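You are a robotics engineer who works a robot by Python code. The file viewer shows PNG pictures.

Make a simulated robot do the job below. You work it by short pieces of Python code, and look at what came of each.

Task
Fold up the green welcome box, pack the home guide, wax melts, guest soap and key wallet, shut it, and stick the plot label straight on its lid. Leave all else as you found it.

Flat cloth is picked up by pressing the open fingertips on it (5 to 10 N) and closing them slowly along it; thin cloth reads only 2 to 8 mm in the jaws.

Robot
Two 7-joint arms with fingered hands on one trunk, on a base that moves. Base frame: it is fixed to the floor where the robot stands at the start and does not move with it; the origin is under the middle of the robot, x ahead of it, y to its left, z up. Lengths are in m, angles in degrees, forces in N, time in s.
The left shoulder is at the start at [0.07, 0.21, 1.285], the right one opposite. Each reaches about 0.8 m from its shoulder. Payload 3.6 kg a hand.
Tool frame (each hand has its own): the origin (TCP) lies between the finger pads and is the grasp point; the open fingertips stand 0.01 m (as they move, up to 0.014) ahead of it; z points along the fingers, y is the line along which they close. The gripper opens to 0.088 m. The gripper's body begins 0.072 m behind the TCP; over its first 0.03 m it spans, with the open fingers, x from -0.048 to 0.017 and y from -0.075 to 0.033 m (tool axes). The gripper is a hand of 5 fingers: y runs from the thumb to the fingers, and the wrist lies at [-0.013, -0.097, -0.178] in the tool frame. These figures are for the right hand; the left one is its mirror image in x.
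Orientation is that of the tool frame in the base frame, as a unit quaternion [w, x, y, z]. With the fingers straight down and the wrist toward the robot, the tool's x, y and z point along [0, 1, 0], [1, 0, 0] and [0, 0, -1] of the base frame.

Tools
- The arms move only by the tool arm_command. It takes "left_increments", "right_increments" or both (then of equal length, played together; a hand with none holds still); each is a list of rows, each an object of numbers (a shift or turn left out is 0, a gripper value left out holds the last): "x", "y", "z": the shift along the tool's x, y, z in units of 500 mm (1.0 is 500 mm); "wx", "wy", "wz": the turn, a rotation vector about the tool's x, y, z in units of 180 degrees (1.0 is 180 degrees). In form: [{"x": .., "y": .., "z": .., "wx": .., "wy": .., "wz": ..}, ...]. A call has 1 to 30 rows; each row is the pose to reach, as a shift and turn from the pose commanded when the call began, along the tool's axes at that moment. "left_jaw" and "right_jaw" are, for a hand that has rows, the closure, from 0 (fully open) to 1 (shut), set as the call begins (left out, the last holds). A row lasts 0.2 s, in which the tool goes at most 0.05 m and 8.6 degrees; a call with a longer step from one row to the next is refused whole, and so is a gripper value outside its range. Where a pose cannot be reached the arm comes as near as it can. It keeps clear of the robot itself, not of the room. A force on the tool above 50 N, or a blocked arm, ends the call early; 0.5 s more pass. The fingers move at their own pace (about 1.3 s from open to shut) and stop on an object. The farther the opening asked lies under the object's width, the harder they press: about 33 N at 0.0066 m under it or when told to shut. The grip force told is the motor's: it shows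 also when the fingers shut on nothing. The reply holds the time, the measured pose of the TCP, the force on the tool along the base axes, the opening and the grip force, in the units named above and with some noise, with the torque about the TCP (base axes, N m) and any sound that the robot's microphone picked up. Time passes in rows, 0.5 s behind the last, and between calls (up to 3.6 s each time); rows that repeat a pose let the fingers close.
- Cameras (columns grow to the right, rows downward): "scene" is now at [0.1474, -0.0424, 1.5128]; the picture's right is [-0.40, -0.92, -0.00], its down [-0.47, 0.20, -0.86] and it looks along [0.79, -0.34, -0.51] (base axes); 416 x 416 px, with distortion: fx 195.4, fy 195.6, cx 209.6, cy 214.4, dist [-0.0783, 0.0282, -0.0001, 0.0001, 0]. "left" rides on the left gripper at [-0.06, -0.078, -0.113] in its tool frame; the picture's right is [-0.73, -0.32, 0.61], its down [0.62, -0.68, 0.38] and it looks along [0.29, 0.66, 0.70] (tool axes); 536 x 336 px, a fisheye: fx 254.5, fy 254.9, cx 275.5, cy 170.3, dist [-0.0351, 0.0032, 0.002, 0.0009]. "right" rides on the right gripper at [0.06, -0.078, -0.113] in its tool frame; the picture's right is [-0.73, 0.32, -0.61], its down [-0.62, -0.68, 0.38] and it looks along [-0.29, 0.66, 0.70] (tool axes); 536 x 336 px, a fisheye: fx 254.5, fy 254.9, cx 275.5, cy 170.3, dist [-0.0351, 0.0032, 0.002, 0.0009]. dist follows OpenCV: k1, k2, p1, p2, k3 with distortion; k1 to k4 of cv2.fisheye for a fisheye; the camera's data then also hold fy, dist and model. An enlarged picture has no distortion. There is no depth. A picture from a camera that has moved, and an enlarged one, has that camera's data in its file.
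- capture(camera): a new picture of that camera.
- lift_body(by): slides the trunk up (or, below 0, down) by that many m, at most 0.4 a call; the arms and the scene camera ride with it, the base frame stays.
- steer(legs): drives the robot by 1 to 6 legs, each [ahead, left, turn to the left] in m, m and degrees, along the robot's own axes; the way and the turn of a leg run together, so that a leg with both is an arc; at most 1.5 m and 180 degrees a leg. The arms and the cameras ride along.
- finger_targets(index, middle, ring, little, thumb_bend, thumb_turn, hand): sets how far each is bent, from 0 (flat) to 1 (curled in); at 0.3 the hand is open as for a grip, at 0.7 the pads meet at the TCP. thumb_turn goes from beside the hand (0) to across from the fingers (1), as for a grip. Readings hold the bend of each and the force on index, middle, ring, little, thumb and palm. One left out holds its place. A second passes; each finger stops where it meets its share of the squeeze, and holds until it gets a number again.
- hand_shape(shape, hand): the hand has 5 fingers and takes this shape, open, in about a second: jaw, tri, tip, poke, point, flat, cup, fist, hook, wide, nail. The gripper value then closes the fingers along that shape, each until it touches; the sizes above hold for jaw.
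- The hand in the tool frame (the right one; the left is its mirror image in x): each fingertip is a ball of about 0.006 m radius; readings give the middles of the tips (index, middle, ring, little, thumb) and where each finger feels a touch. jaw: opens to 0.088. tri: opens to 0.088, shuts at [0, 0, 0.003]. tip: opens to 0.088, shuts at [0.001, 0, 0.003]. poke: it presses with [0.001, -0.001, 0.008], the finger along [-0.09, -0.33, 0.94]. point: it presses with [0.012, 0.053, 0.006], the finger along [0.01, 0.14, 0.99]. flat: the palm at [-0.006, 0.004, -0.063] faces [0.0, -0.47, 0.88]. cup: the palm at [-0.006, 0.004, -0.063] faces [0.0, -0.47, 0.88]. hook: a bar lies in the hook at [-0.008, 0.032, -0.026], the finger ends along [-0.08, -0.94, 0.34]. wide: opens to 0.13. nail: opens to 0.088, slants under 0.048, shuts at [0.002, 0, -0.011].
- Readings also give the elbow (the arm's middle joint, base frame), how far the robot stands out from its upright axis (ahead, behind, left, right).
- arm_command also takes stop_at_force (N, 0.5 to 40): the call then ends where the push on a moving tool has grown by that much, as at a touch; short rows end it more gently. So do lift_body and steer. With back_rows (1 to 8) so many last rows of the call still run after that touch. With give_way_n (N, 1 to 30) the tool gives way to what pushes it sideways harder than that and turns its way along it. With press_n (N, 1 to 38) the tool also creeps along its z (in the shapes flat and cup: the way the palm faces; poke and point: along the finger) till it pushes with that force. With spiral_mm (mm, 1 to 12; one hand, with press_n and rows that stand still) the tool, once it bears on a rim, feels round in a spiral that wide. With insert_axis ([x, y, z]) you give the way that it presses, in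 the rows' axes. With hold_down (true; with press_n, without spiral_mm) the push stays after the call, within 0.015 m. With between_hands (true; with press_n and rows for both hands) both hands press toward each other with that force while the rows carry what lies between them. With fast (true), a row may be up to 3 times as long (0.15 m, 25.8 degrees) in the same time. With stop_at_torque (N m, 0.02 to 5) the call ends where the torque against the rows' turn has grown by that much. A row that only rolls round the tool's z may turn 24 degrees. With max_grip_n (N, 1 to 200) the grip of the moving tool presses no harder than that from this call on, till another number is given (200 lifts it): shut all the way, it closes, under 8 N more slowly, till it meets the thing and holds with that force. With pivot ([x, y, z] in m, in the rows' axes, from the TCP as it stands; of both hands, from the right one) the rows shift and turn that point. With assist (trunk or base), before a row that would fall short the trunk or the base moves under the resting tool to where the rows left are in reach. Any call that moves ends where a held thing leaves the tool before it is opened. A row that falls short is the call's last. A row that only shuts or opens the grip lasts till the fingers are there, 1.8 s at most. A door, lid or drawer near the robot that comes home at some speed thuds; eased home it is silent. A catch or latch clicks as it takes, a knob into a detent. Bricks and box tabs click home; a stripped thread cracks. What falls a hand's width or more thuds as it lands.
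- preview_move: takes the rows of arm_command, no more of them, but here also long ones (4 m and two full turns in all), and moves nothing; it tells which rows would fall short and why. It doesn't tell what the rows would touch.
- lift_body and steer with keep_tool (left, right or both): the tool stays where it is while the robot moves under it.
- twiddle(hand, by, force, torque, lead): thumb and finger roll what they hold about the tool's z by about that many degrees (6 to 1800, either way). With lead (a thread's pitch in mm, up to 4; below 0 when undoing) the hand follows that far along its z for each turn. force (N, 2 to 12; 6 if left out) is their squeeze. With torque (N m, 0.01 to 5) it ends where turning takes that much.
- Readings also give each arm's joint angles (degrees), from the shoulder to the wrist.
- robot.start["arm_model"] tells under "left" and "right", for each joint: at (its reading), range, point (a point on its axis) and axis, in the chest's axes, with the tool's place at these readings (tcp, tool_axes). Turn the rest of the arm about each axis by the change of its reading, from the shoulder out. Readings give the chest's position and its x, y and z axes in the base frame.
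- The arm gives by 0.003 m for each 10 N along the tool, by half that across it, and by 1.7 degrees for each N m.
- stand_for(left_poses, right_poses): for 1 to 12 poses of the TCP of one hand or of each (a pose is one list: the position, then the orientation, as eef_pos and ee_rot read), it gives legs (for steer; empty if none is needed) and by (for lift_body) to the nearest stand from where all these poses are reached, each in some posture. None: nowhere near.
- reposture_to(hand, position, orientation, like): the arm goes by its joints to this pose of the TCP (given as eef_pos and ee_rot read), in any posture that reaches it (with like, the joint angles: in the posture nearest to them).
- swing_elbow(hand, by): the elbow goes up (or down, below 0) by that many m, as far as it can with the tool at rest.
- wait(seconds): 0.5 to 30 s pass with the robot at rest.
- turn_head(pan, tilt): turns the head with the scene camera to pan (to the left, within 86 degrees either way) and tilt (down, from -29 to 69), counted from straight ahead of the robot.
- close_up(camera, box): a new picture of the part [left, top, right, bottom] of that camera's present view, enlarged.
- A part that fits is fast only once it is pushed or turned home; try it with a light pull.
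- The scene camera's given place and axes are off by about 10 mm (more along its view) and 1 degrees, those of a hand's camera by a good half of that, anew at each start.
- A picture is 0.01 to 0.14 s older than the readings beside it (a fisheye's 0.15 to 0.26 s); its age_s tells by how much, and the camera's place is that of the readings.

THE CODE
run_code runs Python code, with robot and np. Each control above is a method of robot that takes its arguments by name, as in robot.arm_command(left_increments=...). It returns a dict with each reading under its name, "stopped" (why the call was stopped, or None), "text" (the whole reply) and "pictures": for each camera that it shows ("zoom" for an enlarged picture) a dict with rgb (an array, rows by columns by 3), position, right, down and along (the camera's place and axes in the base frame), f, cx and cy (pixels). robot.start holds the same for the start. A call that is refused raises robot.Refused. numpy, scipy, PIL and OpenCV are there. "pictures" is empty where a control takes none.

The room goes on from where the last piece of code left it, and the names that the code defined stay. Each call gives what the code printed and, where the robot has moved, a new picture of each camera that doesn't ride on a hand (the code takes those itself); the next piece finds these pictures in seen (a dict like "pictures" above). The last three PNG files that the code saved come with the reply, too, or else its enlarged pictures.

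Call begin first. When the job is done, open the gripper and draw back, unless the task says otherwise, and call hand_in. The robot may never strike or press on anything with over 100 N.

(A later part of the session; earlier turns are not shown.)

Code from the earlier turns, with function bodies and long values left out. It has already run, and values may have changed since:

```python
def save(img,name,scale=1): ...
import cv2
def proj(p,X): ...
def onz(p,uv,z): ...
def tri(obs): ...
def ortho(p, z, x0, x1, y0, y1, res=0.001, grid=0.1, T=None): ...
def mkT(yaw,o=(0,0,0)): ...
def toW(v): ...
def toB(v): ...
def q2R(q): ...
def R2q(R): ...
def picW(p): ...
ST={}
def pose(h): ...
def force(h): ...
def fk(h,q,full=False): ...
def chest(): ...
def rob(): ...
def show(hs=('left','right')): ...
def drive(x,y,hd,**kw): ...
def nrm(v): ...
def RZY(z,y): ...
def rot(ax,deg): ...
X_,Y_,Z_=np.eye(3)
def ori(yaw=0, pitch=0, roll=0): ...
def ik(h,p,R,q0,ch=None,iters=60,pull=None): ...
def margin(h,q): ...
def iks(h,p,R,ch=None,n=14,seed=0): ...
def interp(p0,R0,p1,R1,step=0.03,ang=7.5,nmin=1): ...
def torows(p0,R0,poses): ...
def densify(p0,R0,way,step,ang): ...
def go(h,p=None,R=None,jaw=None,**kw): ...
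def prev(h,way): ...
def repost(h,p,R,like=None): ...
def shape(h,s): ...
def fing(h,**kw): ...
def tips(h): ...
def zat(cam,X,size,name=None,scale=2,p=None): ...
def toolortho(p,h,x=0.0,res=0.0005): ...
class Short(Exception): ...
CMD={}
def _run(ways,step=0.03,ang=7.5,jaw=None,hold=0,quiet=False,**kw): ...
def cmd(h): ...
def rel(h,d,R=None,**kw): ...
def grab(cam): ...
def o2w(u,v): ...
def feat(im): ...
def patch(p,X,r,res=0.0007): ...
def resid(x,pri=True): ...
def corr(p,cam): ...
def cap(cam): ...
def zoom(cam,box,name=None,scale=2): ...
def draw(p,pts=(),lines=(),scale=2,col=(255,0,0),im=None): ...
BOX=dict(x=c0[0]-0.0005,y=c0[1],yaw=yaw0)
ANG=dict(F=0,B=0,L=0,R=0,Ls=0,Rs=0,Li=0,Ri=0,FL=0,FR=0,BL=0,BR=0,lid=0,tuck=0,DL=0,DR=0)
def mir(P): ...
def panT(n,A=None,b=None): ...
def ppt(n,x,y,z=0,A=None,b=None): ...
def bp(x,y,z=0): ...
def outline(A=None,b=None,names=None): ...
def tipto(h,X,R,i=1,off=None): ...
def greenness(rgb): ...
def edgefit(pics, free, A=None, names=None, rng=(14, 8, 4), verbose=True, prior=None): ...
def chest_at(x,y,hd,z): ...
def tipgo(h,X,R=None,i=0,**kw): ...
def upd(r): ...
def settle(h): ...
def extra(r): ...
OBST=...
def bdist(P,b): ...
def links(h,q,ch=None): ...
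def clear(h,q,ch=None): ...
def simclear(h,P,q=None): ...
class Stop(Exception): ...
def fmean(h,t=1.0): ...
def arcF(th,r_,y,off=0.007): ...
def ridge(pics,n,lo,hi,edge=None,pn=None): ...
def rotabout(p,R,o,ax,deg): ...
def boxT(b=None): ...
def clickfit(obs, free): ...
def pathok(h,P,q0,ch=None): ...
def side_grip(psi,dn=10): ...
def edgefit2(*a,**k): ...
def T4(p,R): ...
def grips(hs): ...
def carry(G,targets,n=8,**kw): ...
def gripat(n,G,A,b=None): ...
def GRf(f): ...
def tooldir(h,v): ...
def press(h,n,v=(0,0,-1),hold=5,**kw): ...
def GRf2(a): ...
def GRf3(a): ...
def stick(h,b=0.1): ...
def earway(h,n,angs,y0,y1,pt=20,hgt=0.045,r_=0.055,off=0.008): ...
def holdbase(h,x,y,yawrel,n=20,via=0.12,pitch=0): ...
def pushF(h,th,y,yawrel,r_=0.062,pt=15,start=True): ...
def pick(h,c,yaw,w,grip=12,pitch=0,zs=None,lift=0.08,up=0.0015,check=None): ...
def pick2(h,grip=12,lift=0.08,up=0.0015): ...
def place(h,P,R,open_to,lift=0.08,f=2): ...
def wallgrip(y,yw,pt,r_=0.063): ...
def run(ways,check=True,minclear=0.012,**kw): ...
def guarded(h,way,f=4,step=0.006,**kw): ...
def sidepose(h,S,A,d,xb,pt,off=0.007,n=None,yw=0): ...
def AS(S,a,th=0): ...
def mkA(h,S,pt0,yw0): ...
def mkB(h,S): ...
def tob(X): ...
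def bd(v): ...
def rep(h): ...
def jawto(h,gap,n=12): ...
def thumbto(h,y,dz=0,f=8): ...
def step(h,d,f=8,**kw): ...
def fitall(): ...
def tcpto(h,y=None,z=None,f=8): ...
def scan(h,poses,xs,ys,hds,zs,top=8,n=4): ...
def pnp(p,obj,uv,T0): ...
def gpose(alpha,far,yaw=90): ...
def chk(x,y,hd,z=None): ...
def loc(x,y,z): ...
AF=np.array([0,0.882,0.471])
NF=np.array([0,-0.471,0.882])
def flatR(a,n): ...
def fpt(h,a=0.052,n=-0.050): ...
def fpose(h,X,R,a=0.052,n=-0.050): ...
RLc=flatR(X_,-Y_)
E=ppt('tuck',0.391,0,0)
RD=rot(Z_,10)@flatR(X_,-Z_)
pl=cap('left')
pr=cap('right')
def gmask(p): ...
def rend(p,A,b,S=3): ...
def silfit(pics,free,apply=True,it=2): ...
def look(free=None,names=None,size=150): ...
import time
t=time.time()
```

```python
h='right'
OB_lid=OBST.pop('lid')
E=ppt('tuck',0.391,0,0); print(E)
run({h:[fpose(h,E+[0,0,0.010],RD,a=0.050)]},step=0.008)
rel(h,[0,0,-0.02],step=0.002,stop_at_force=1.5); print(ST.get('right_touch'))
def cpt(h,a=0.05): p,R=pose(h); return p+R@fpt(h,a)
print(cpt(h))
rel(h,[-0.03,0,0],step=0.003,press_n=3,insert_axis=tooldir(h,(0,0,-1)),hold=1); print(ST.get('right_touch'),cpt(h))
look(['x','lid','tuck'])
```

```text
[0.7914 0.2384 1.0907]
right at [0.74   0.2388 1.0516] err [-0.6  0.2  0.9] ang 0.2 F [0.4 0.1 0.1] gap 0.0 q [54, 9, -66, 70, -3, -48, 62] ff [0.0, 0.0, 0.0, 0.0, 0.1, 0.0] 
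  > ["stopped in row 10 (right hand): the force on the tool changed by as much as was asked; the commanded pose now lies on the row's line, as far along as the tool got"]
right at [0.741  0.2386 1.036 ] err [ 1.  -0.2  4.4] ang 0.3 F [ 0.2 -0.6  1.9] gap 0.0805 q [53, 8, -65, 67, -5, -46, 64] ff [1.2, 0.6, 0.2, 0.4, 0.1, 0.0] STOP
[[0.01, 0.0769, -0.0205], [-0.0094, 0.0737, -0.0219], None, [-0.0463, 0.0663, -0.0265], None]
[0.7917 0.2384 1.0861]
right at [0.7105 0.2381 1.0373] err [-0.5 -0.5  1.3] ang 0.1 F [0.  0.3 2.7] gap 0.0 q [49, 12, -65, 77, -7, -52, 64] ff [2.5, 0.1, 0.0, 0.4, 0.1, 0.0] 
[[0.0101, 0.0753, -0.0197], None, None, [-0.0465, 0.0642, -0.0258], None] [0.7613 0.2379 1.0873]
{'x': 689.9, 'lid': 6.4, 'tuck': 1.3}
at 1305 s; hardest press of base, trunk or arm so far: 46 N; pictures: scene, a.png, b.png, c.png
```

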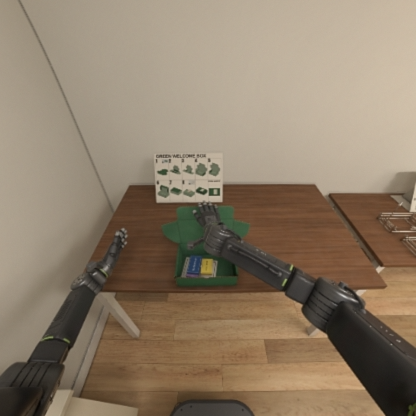

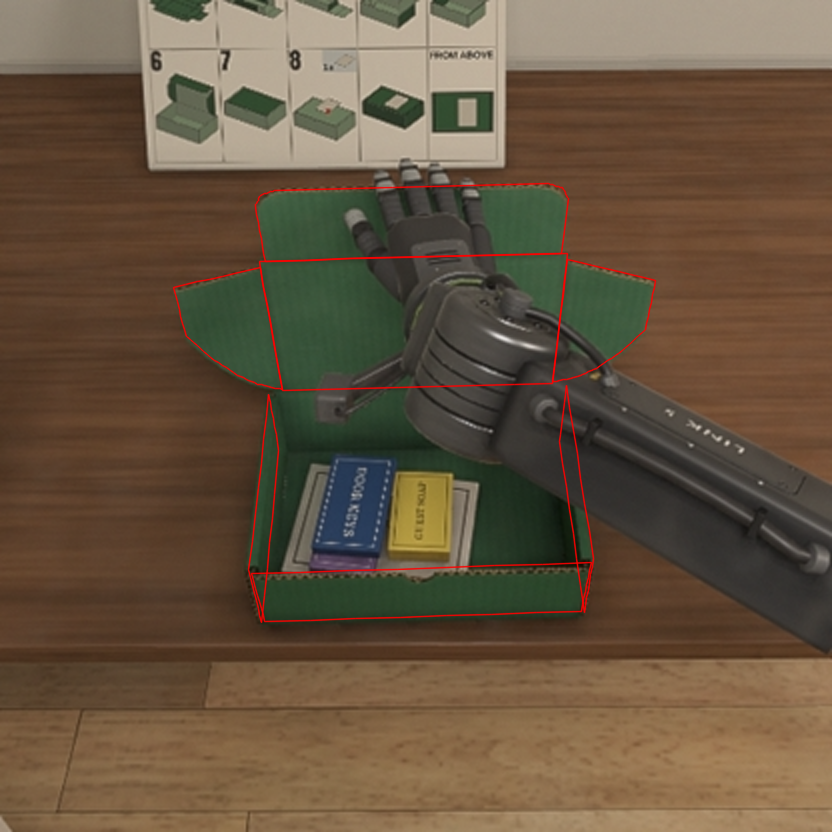

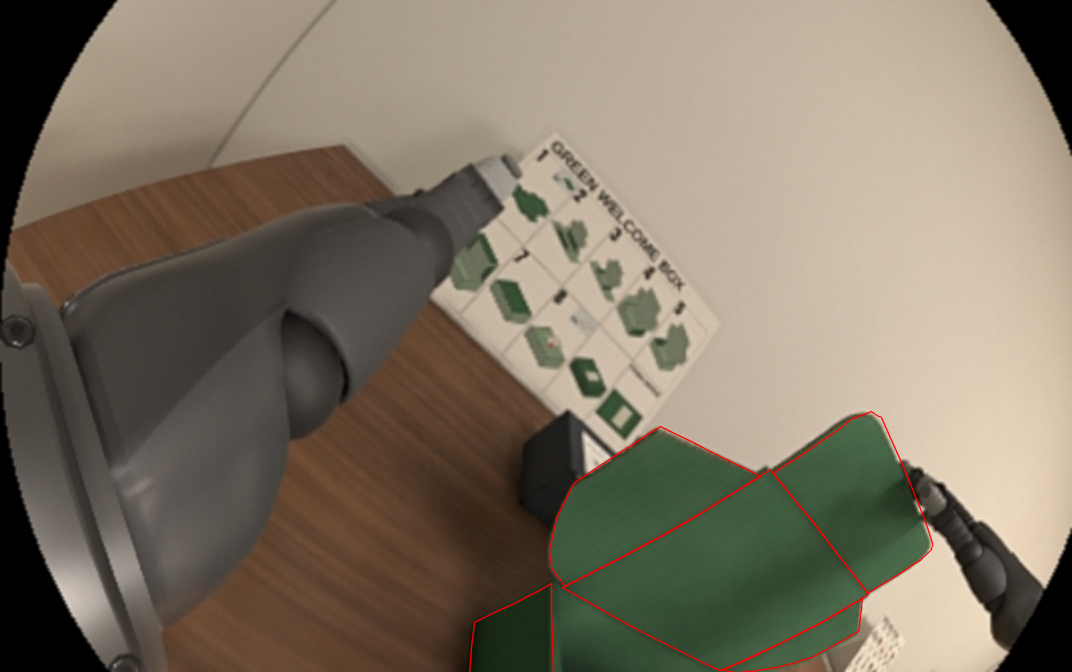

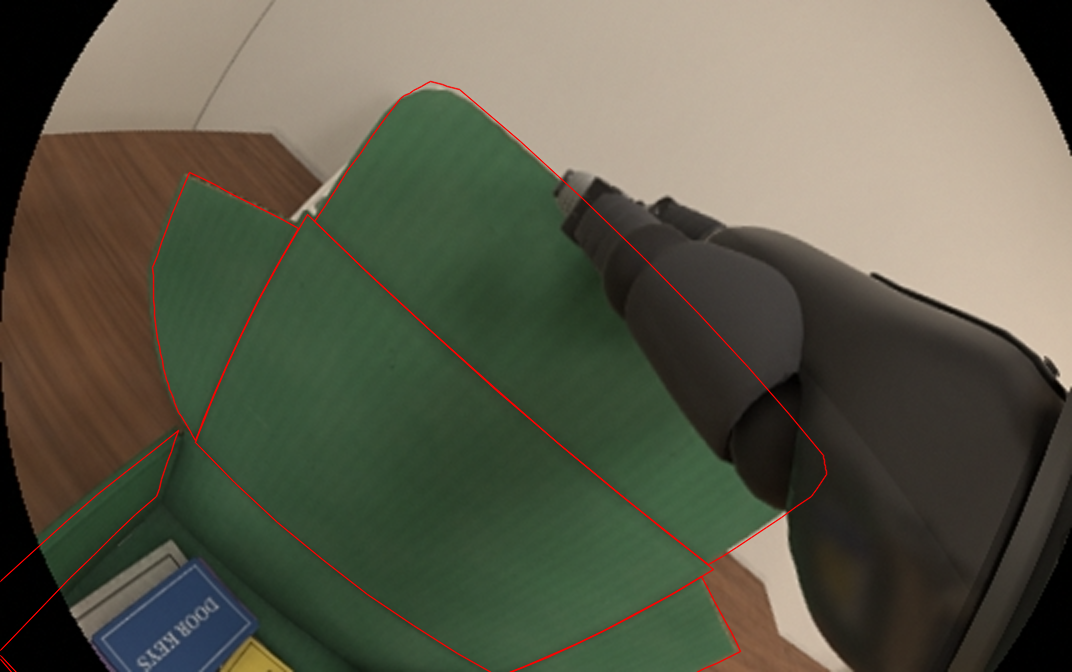

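```python
h='right'
rel(h,[-0.035,0,0],step=0.003,press_n=4,insert_axis=tooldir(h,(0,0,-1)),hold=2); print(ST.get('right_touch'),cpt(h))
ANG['lid']=14
look(['lid','tuck'])
```

```text
right at [0.6763 0.2387 1.0339] err [ 0.8  0.6 -3.4] ang 0.2 F [ 0.1 -0.4  2.5] gap 0.0808 q [45, 14, -65, 86, -9, -57, 65] ff [2.1, 0.0, 0.0, 0.0, 0.0, 0.0] 
[[0.0102, 0.0751, -0.0195], None, None, None, None] [0.727  0.2386 1.084 ]
{'lid': 15.4, 'tuck': 1.2}
at 1308 s; hardest press of base, trunk or arm so far: 46 N; pictures: scene, a.png, b.png, c.png
```

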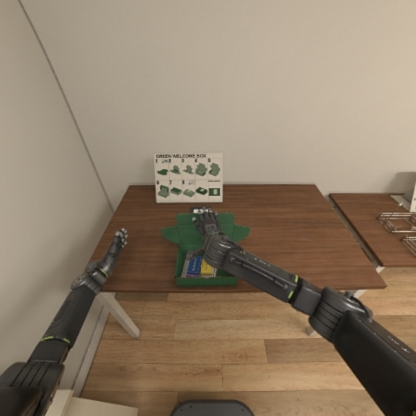

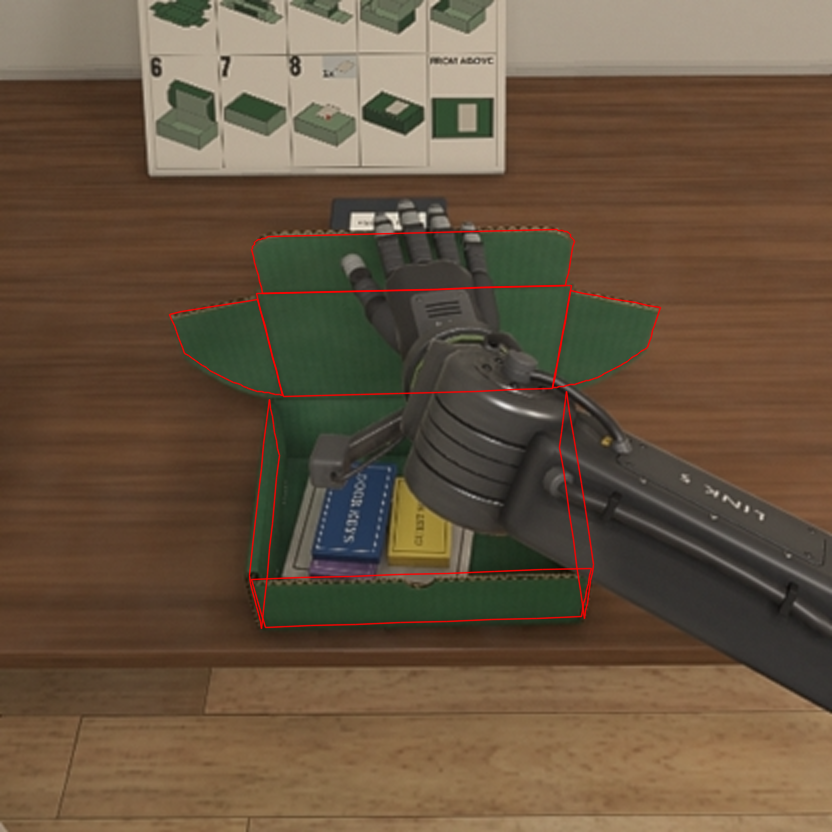

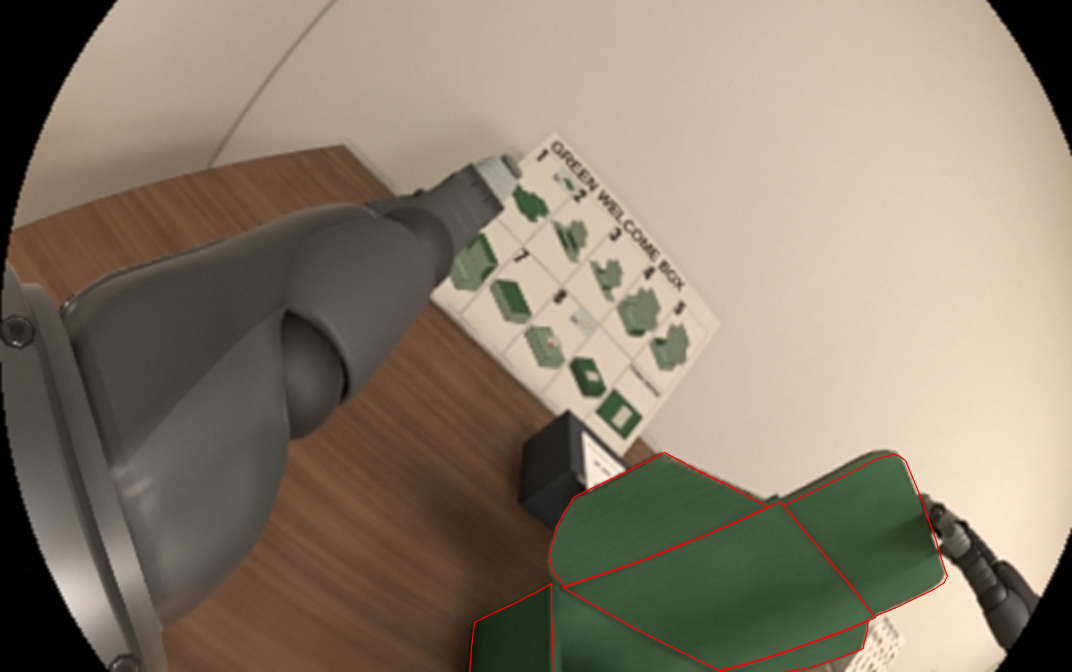

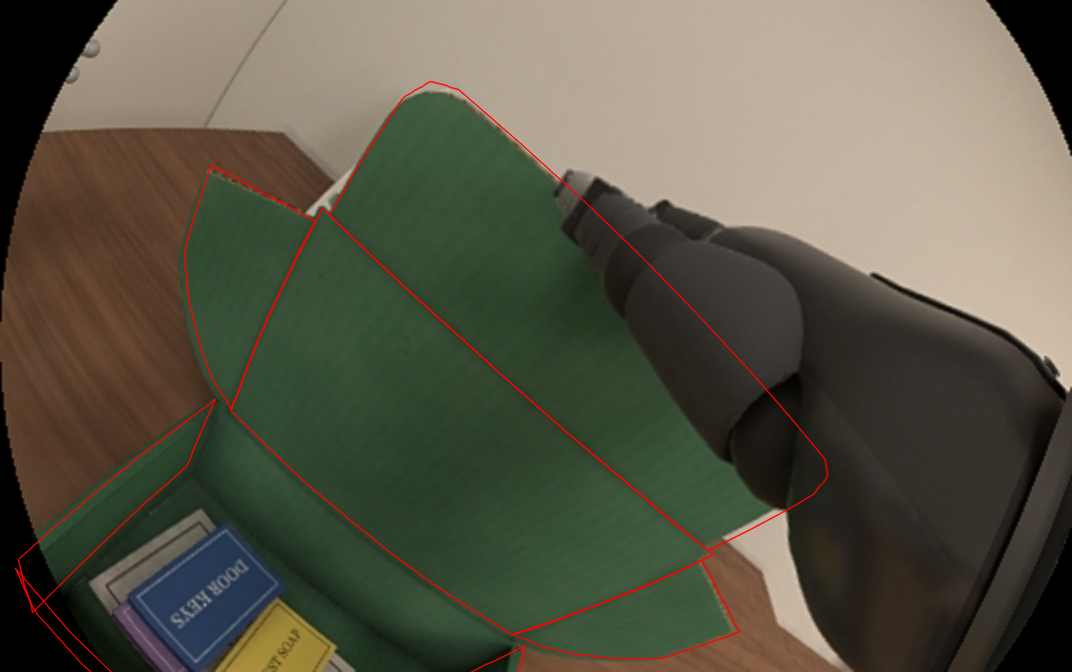

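```python
h='right'
for i in range(3):
    rel(h,[-0.002,0,-0.004],step=0.0015); print(ST.get('right_touch'),cpt(h))
    if force(h)[2]>14: break
look(['lid','tuck'])
```

```text
right at [0.6728 0.2385 1.0301] err [-1.4 -0.2  0.2] ang 0.3 F [ 0.3 -0.   5. ] gap 0.0002 q [45, 14, -65, 86, -10, -57, 65] ff [3.3, 0.4, 0.5, 0.7, 0.0, 0.0] 
[[0.0097, 0.0772, -0.0218], [-0.0073, 0.0736, -0.0236], [-0.027, 0.0707, -0.0248], [-0.0467, 0.066, -0.0269], None] [0.7234 0.2382 1.0804]
right at [0.6708 0.239  1.0279] err [-1.4  0.3  2. ] ang 1.0 F [-0.6 -0.5  7.2] gap 0.0805 q [44, 14, -65, 87, -12, -57, 66] ff [5.4, 0.6, 1.3, 2.4, 0.0, 0.0] 
[[0.0096, 0.0773, -0.0227], [-0.0092, 0.0741, -0.0241], [-0.0275, 0.0721, -0.026], [-0.0462, 0.0661, -0.0286], None] [0.7207 0.2387 1.0788]
right at [0.668  0.2396 1.0277] err [-2.2  0.9  5.8] ang 1.4 F [-2.4 -0.4 13.7] gap 0.0 q [44, 14, -65, 87, -13, -56, 67] ff [7.2, 2.6, 3.0, 0.0, 0.0, 0.0] 
[[0.0098, 0.0758, -0.023], [-0.009, 0.0729, -0.0249], [-0.0269, 0.0711, -0.0252], None, None] [0.7175 0.2391 1.079 ]
{'lid': 16.7, 'tuck': 3.7}
at 1311 s; hardest press of base, trunk or arm so far: 46 N; pictures: scene, a.png, b.png, c.png
```

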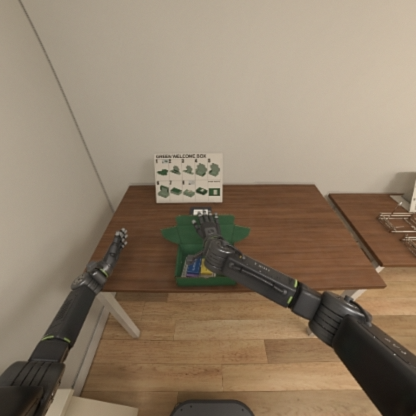

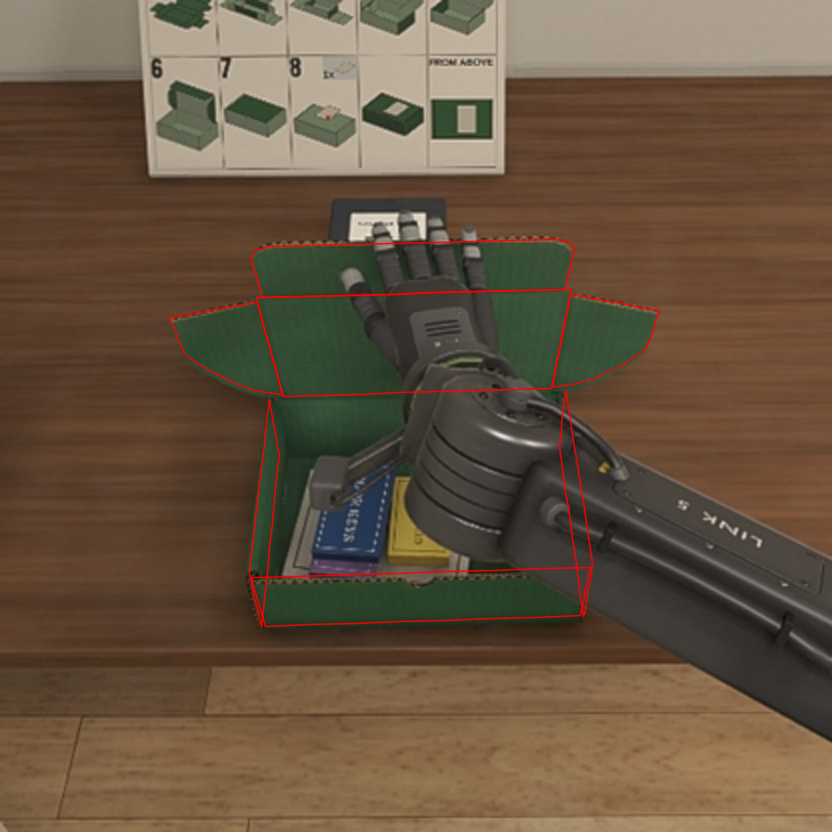

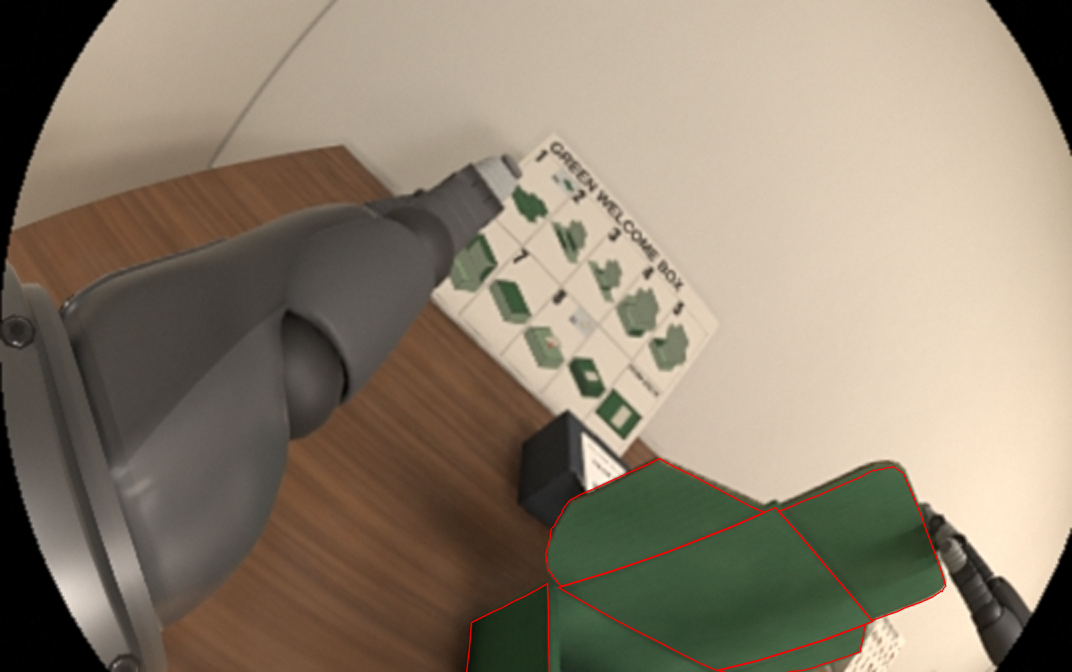

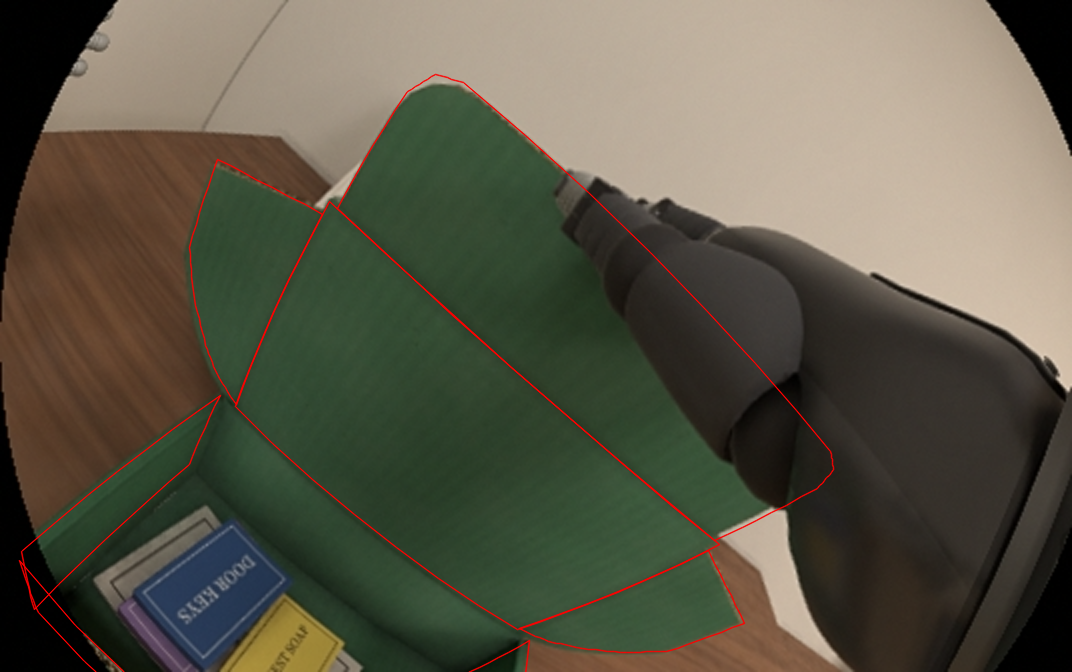

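```python
h='right'
for i in range(4):
    f0=force(h)[2]
    rel(h,[-0.002,0,-0.003],step=0.0015); print(cpt(h))
    if force(h)[2]>21 or force(h)[2]<f0-2: break
ANG['tuck']=10
look(['lid','tuck'])
```

```text
right at [0.6659 0.2387 1.0244] err [-2.3 -0.   5.5] ang 1.7 F [-2.5 -0.6 14.7] gap 0.0 q [43, 15, -65, 87, -14, -56, 67] ff [8.2, 0.1, 1.4, 4.2, 0.0, 0.0] 
[0.7151 0.2383 1.076 ]
right at [0.6659 0.2392 1.0168] err [-0.3  0.6  0.9] ang 0.8 F [-1.8 -0.7  8.3] gap 0.0804 q [43, 15, -66, 87, -13, -56, 66] ff [3.0, 0.0, 0.1, 4.7, 0.1, 0.0] 
[0.716  0.2393 1.0676]
{'lid': 22.3, 'tuck': 11.8}
at 1314 s; hardest press of base, trunk or arm so far: 46 N; pictures: scene, a.png, b.png, c.png
```

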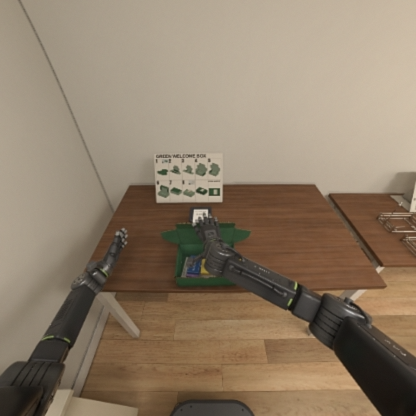

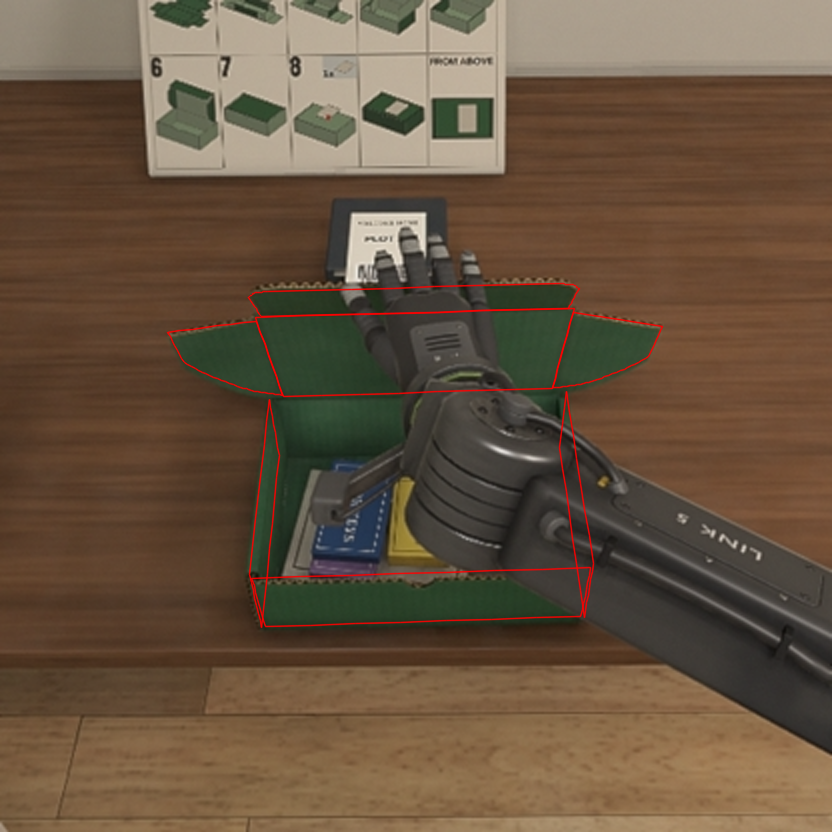

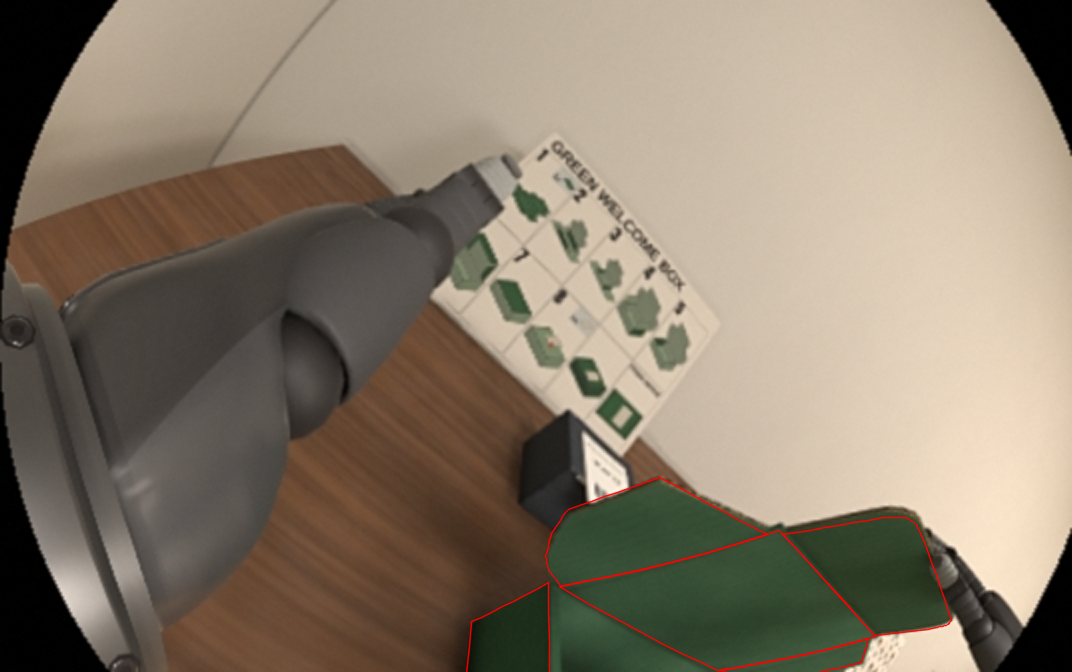

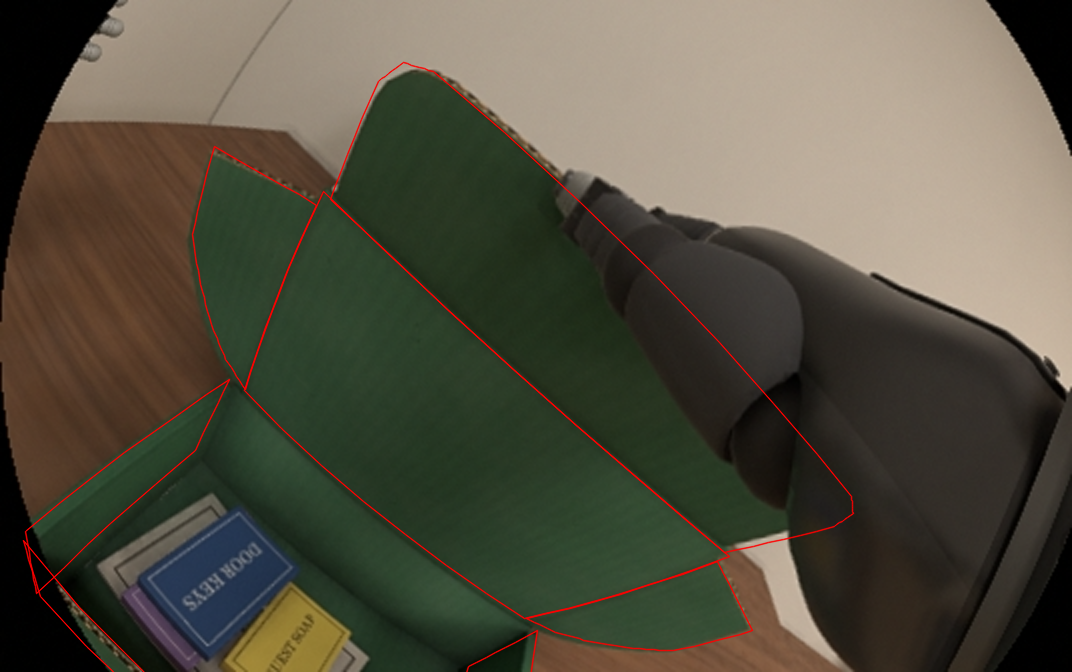

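```python
h='right'
print(ST.get('right_touch'))
E=ppt('tuck',0.391,0,0); print(E)
p,R=pose(h); piv=np.array([E[0],E[1],cpt(h)[2]])
p1,R1=rotabout(p,R,piv,Y_,-16)
print(R1@AF,R1@NF)
run({h:[rotabout(p,R,piv,Y_,-a) for a in(4,8,12,16)]},step=0.003,ang=2); print(ST.get('right_touch'))
rel(h,[0,0,-0.008],step=0.002); print(ST.get('right_touch'))
ANG['tuck']=25
look(['lid','tuck'])
```

```text
[[0.0097, 0.0519, -0.0373], None, None, [-0.0443, 0.044, -0.0398], None]
[0.685  0.2353 1.0721]
[0.9425 0.1738 0.285 ] [ 0.29   -0.004  -0.9569]
right at [0.68   0.2393 1.0114] err [-0.7  0.  -2.1] ang 0.3 F [-0.2  0.4  1.9] gap 0.0804 q [37, 13, -66, 80, -42, -47, 82] ff [0.5, 0.2, 0.0, 2.1, 0.0, 0.0] 
[[0.0094, 0.0631, -0.0344], None, None, [-0.045, 0.055, -0.0387], None]
right at [0.6785 0.2398 1.0099] err [-2.2  0.6  4.4] ang 0.8 F [-3.  -1.1 10.2] gap 0.0002 q [38, 12, -67, 79, -44, -48, 85] ff [5.4, 0.3, 0.0, 6.2, 0.0, 0.0] 
[[0.0102, 0.0631, -0.0337], None, None, [-0.0446, 0.0543, -0.0378], None]
{'lid': 22.4, 'tuck': 6.9}
at 1318 s; hardest press of base, trunk or arm so far: 46 N; pictures: scene, a.png, b.png, c.png
```

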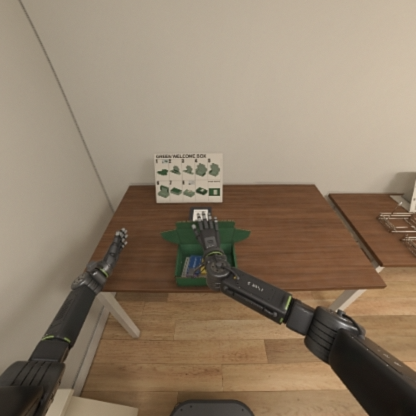

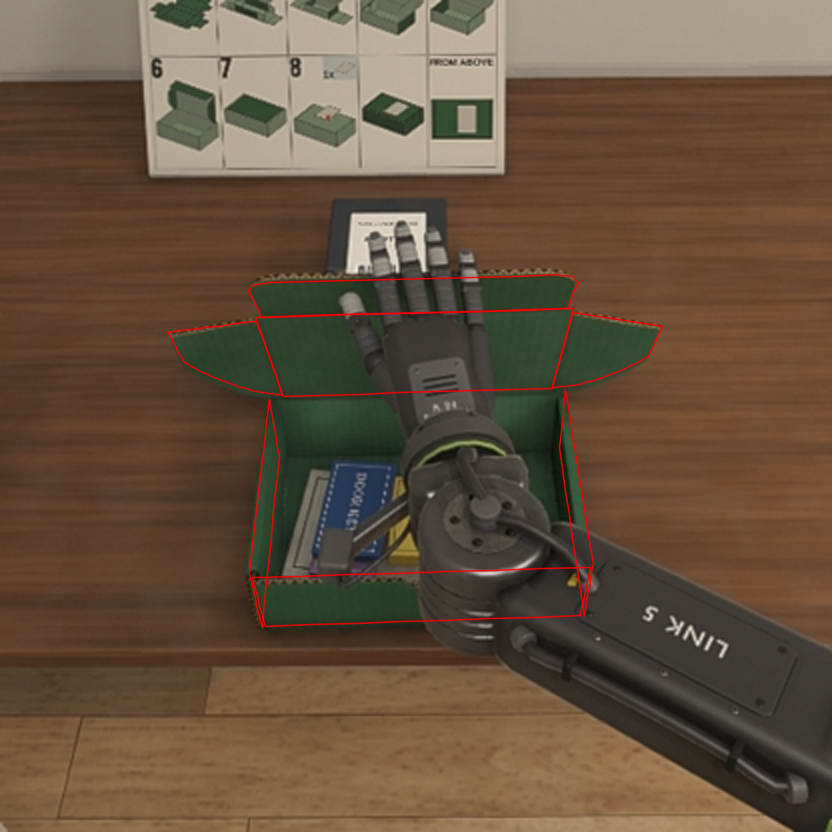

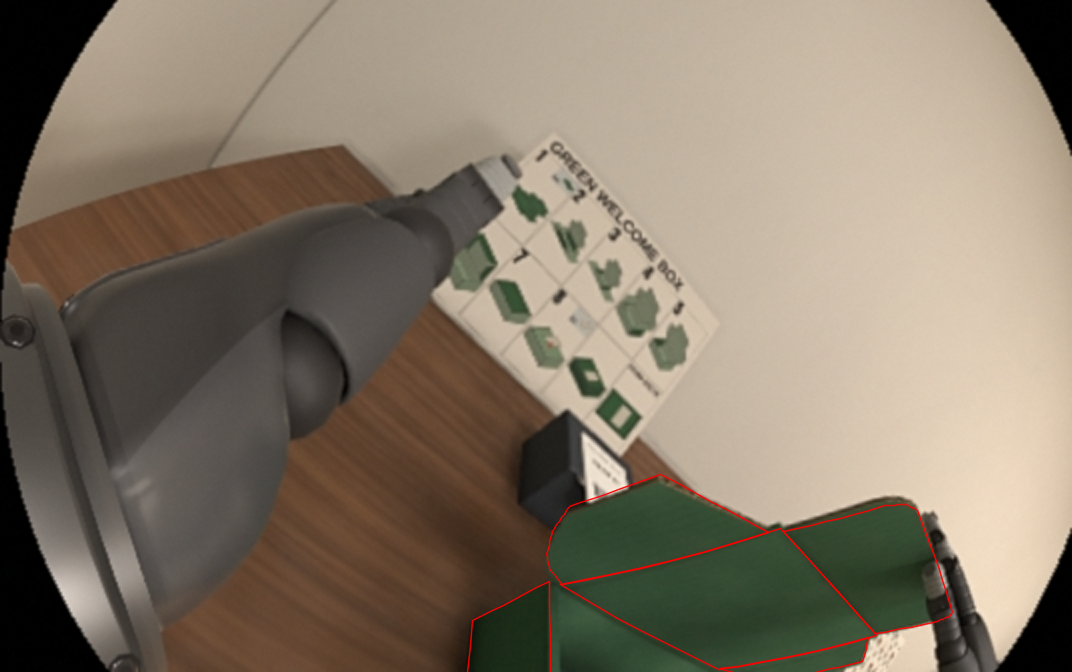

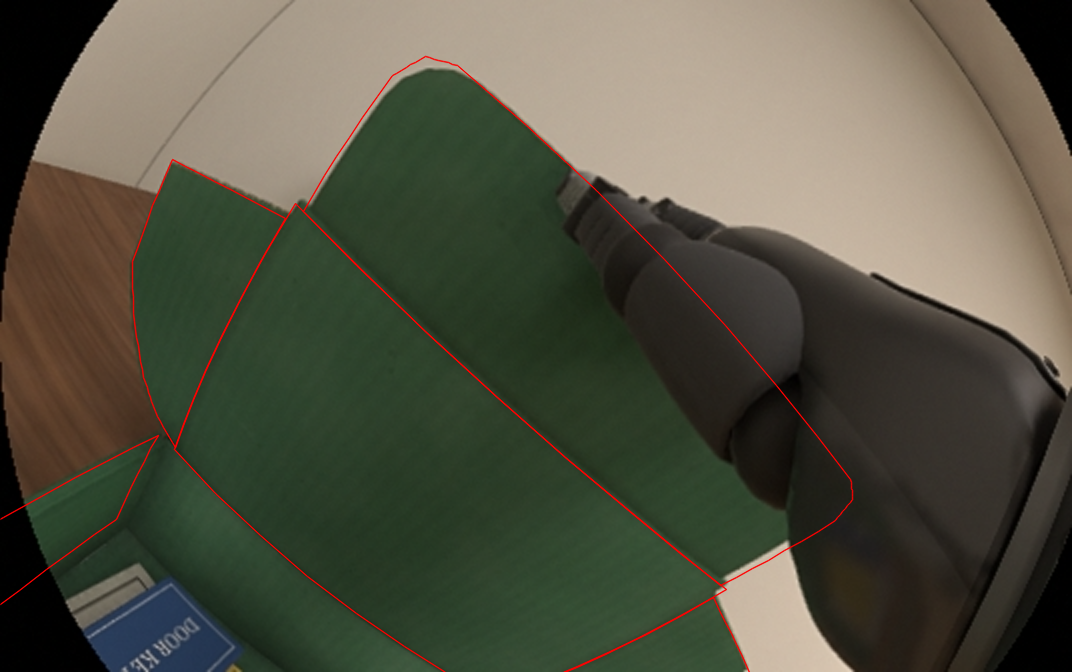

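```python
h='right'
for i in range(6):
    rel(h,[0.0008,0,-0.004],step=0.002); print(ST.get('right_touch'))
    if force(h)[2]>22: break
ANG['tuck']=30; ANG['lid']=16
look(['x','lid','tuck'])
```

```text
right at [0.6783 0.2397 1.008 ] err [-3.2  0.4  6.5] ang 1.2 F [-5.4 -0.6 15.6] gap 0.0806 q [38, 12, -67, 78, -45, -47, 86] ff [7.8, 0.0, 0.0, 8.4, 0.0, 0.0] 
[[0.0101, 0.0621, -0.0337], None, None, [-0.0451, 0.0546, -0.0382], None]
right at [0.6799 0.24   0.9986] err [-2.4  0.8  1.1] ang 0.5 F [-2.2 -0.8  6.9] gap 0.0806 q [37, 12, -67, 77, -46, -46, 87] ff [1.2, 0.1, 0.0, 6.9, 0.0, 0.1] 
[[0.0103, 0.0597, -0.0309], None, None, [-0.0447, 0.0517, -0.0334], None]
right at [0.6815 0.2397 0.9928] err [-1.6  0.4 -0.7] ang 0.5 F [-2.3 -1.5  4.8] gap 0.0002 q [37, 11, -67, 76, -46, -46, 87] ff [0.4, 0.1, 0.0, 4.5, 0.0, 0.0] 
[[0.0096, 0.0621, -0.0311], None, None, [-0.0455, 0.0524, -0.0333], None]
right at [0.6809 0.2397 0.9912] err [-2.9  0.5  1.7] ang 0.4 F [-2.   0.5  5.6] gap 0.0806 q [37, 11, -67, 75, -47, -46, 88] ff [2.7, 0.1, 0.0, 3.1, 0.0, 0.0] 
[[0.0098, 0.0632, -0.0333], None, None, [-0.045, 0.0548, -0.0358], None]
right at [0.6828 0.2396 0.9851] err [-1.8  0.4 -0.4] ang 0.4 F [-2.1  0.9  4.3] gap 0.0 q [37, 11, -67, 74, -48, -45, 89] ff [4.6, 0.0, 0.0, 0.0, 0.1, 0.1] 
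[[0.0091, 0.0594, -0.0298], None, None, None, None]
right at [0.6839 0.2396 0.9806] err [-1.6  0.4 -0.9] ang 0.3 F [-1.9 -0.6  3.6] gap 0.0 q [37, 10, -67, 72, -49, -44, 90] ff [1.7, 0.1, 0.1, 2.8, 0.1, 0.0] 
[[0.0109, 0.0615, -0.0328], None, None, [-0.0449, 0.054, -0.0358], None]
{'x': 692.2, 'lid': 7.7, 'tuck': 59.4}
at 1326 s; hardest press of base, trunk or arm so far: 46 N; pictures: scene, a.png, b.png, c.png
```

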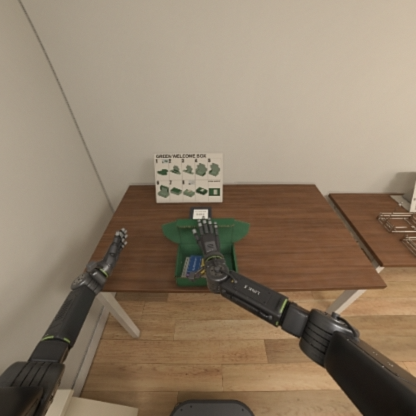

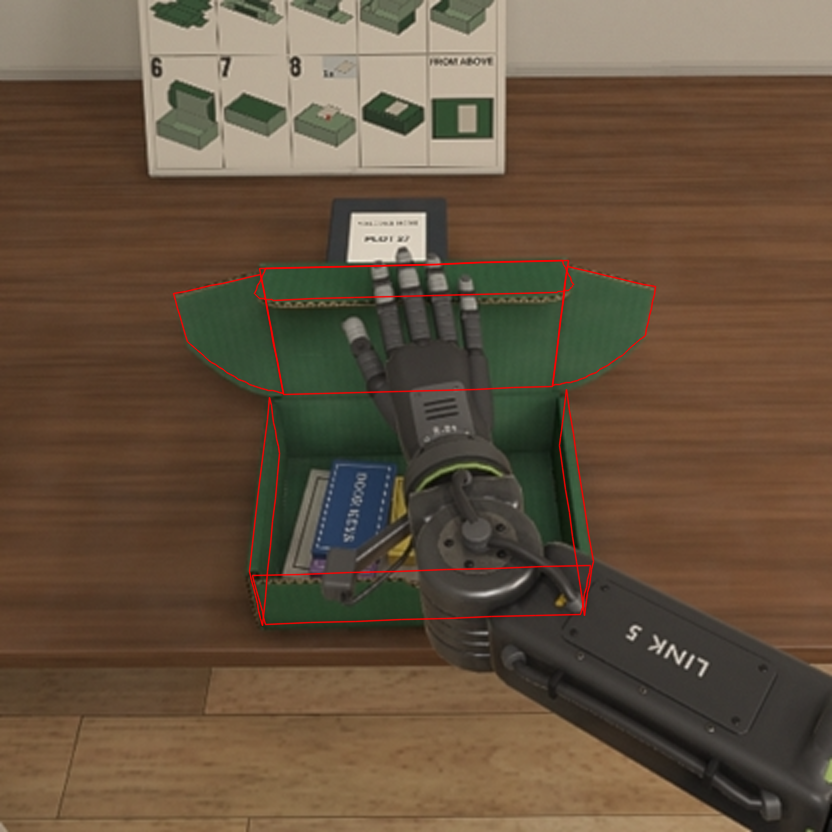

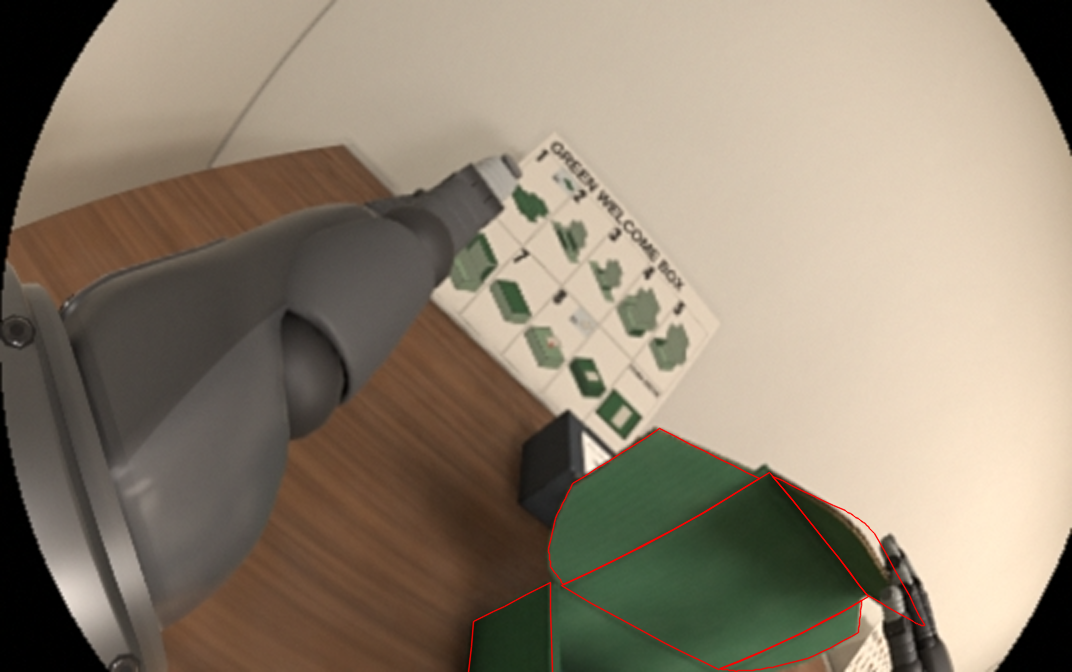

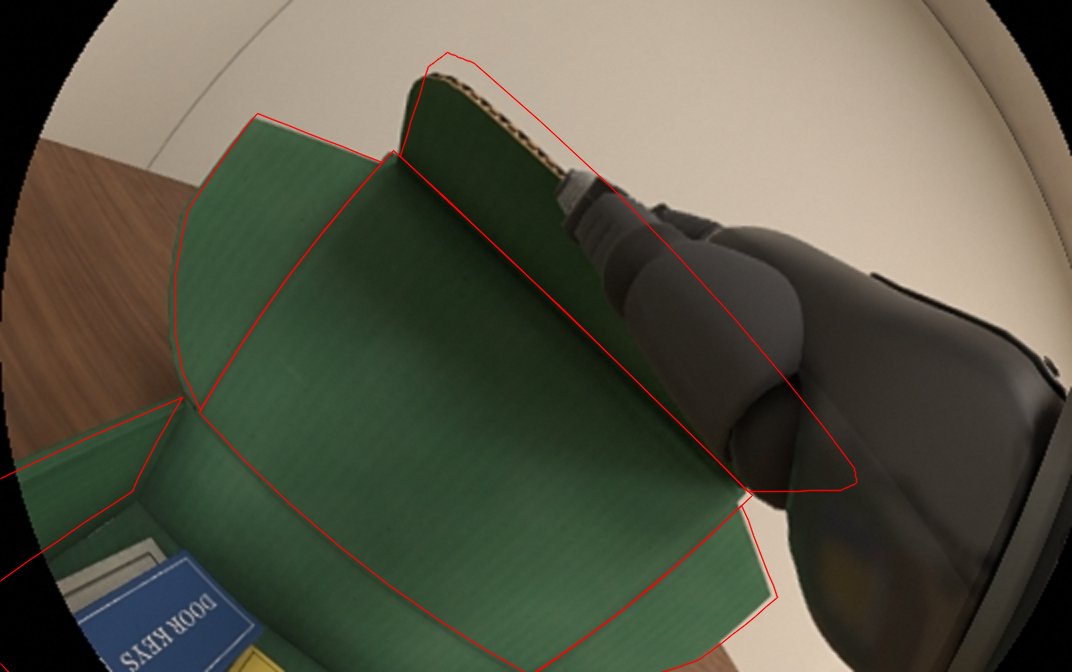

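```python
h='right'
BOX['x']=0.688
p,R=pose(h); c0=p+R@fpt(h,0.04); print(c0)
R2=rot(Y_,-6)@R
way=[fpose(h,c0+[0.001,0,-0.02],rot(Y_,-2)@R,a=0.04),fpose(h,c0+[0.003,0,-0.04],rot(Y_,-5)@R,a=0.04),fpose(h,c0+[0.010,0,-0.056],R2,a=0.04)]
run({h:way},step=0.003,minclear=0.0); print(ST.get('right_touch'))
ANG['tuck']=112; ANG['lid']=5
look(['lid','tuck'])
```

```text
[0.7084 0.2381 1.0404]
right at [0.6974 0.2396 0.9214] err [-2.9 -0.  -1. ] ang 0.8 F [-1.4  0.2  5.1] gap 0.0 q [38, 1, -72, 45, -77, -44, 123] ff [1.6, 1.8, 2.0, 0.1, 0.0, 0.0] 
[[0.0101, 0.0802, -0.0156], [-0.0091, 0.0893, -0.0123], [-0.0272, 0.0803, -0.0163], None, None]
{'lid': 2.4, 'tuck': 119.0}
at 1331 s; hardest press of base, trunk or arm so far: 46 N; pictures: scene, a.png, b.png, c.png
```

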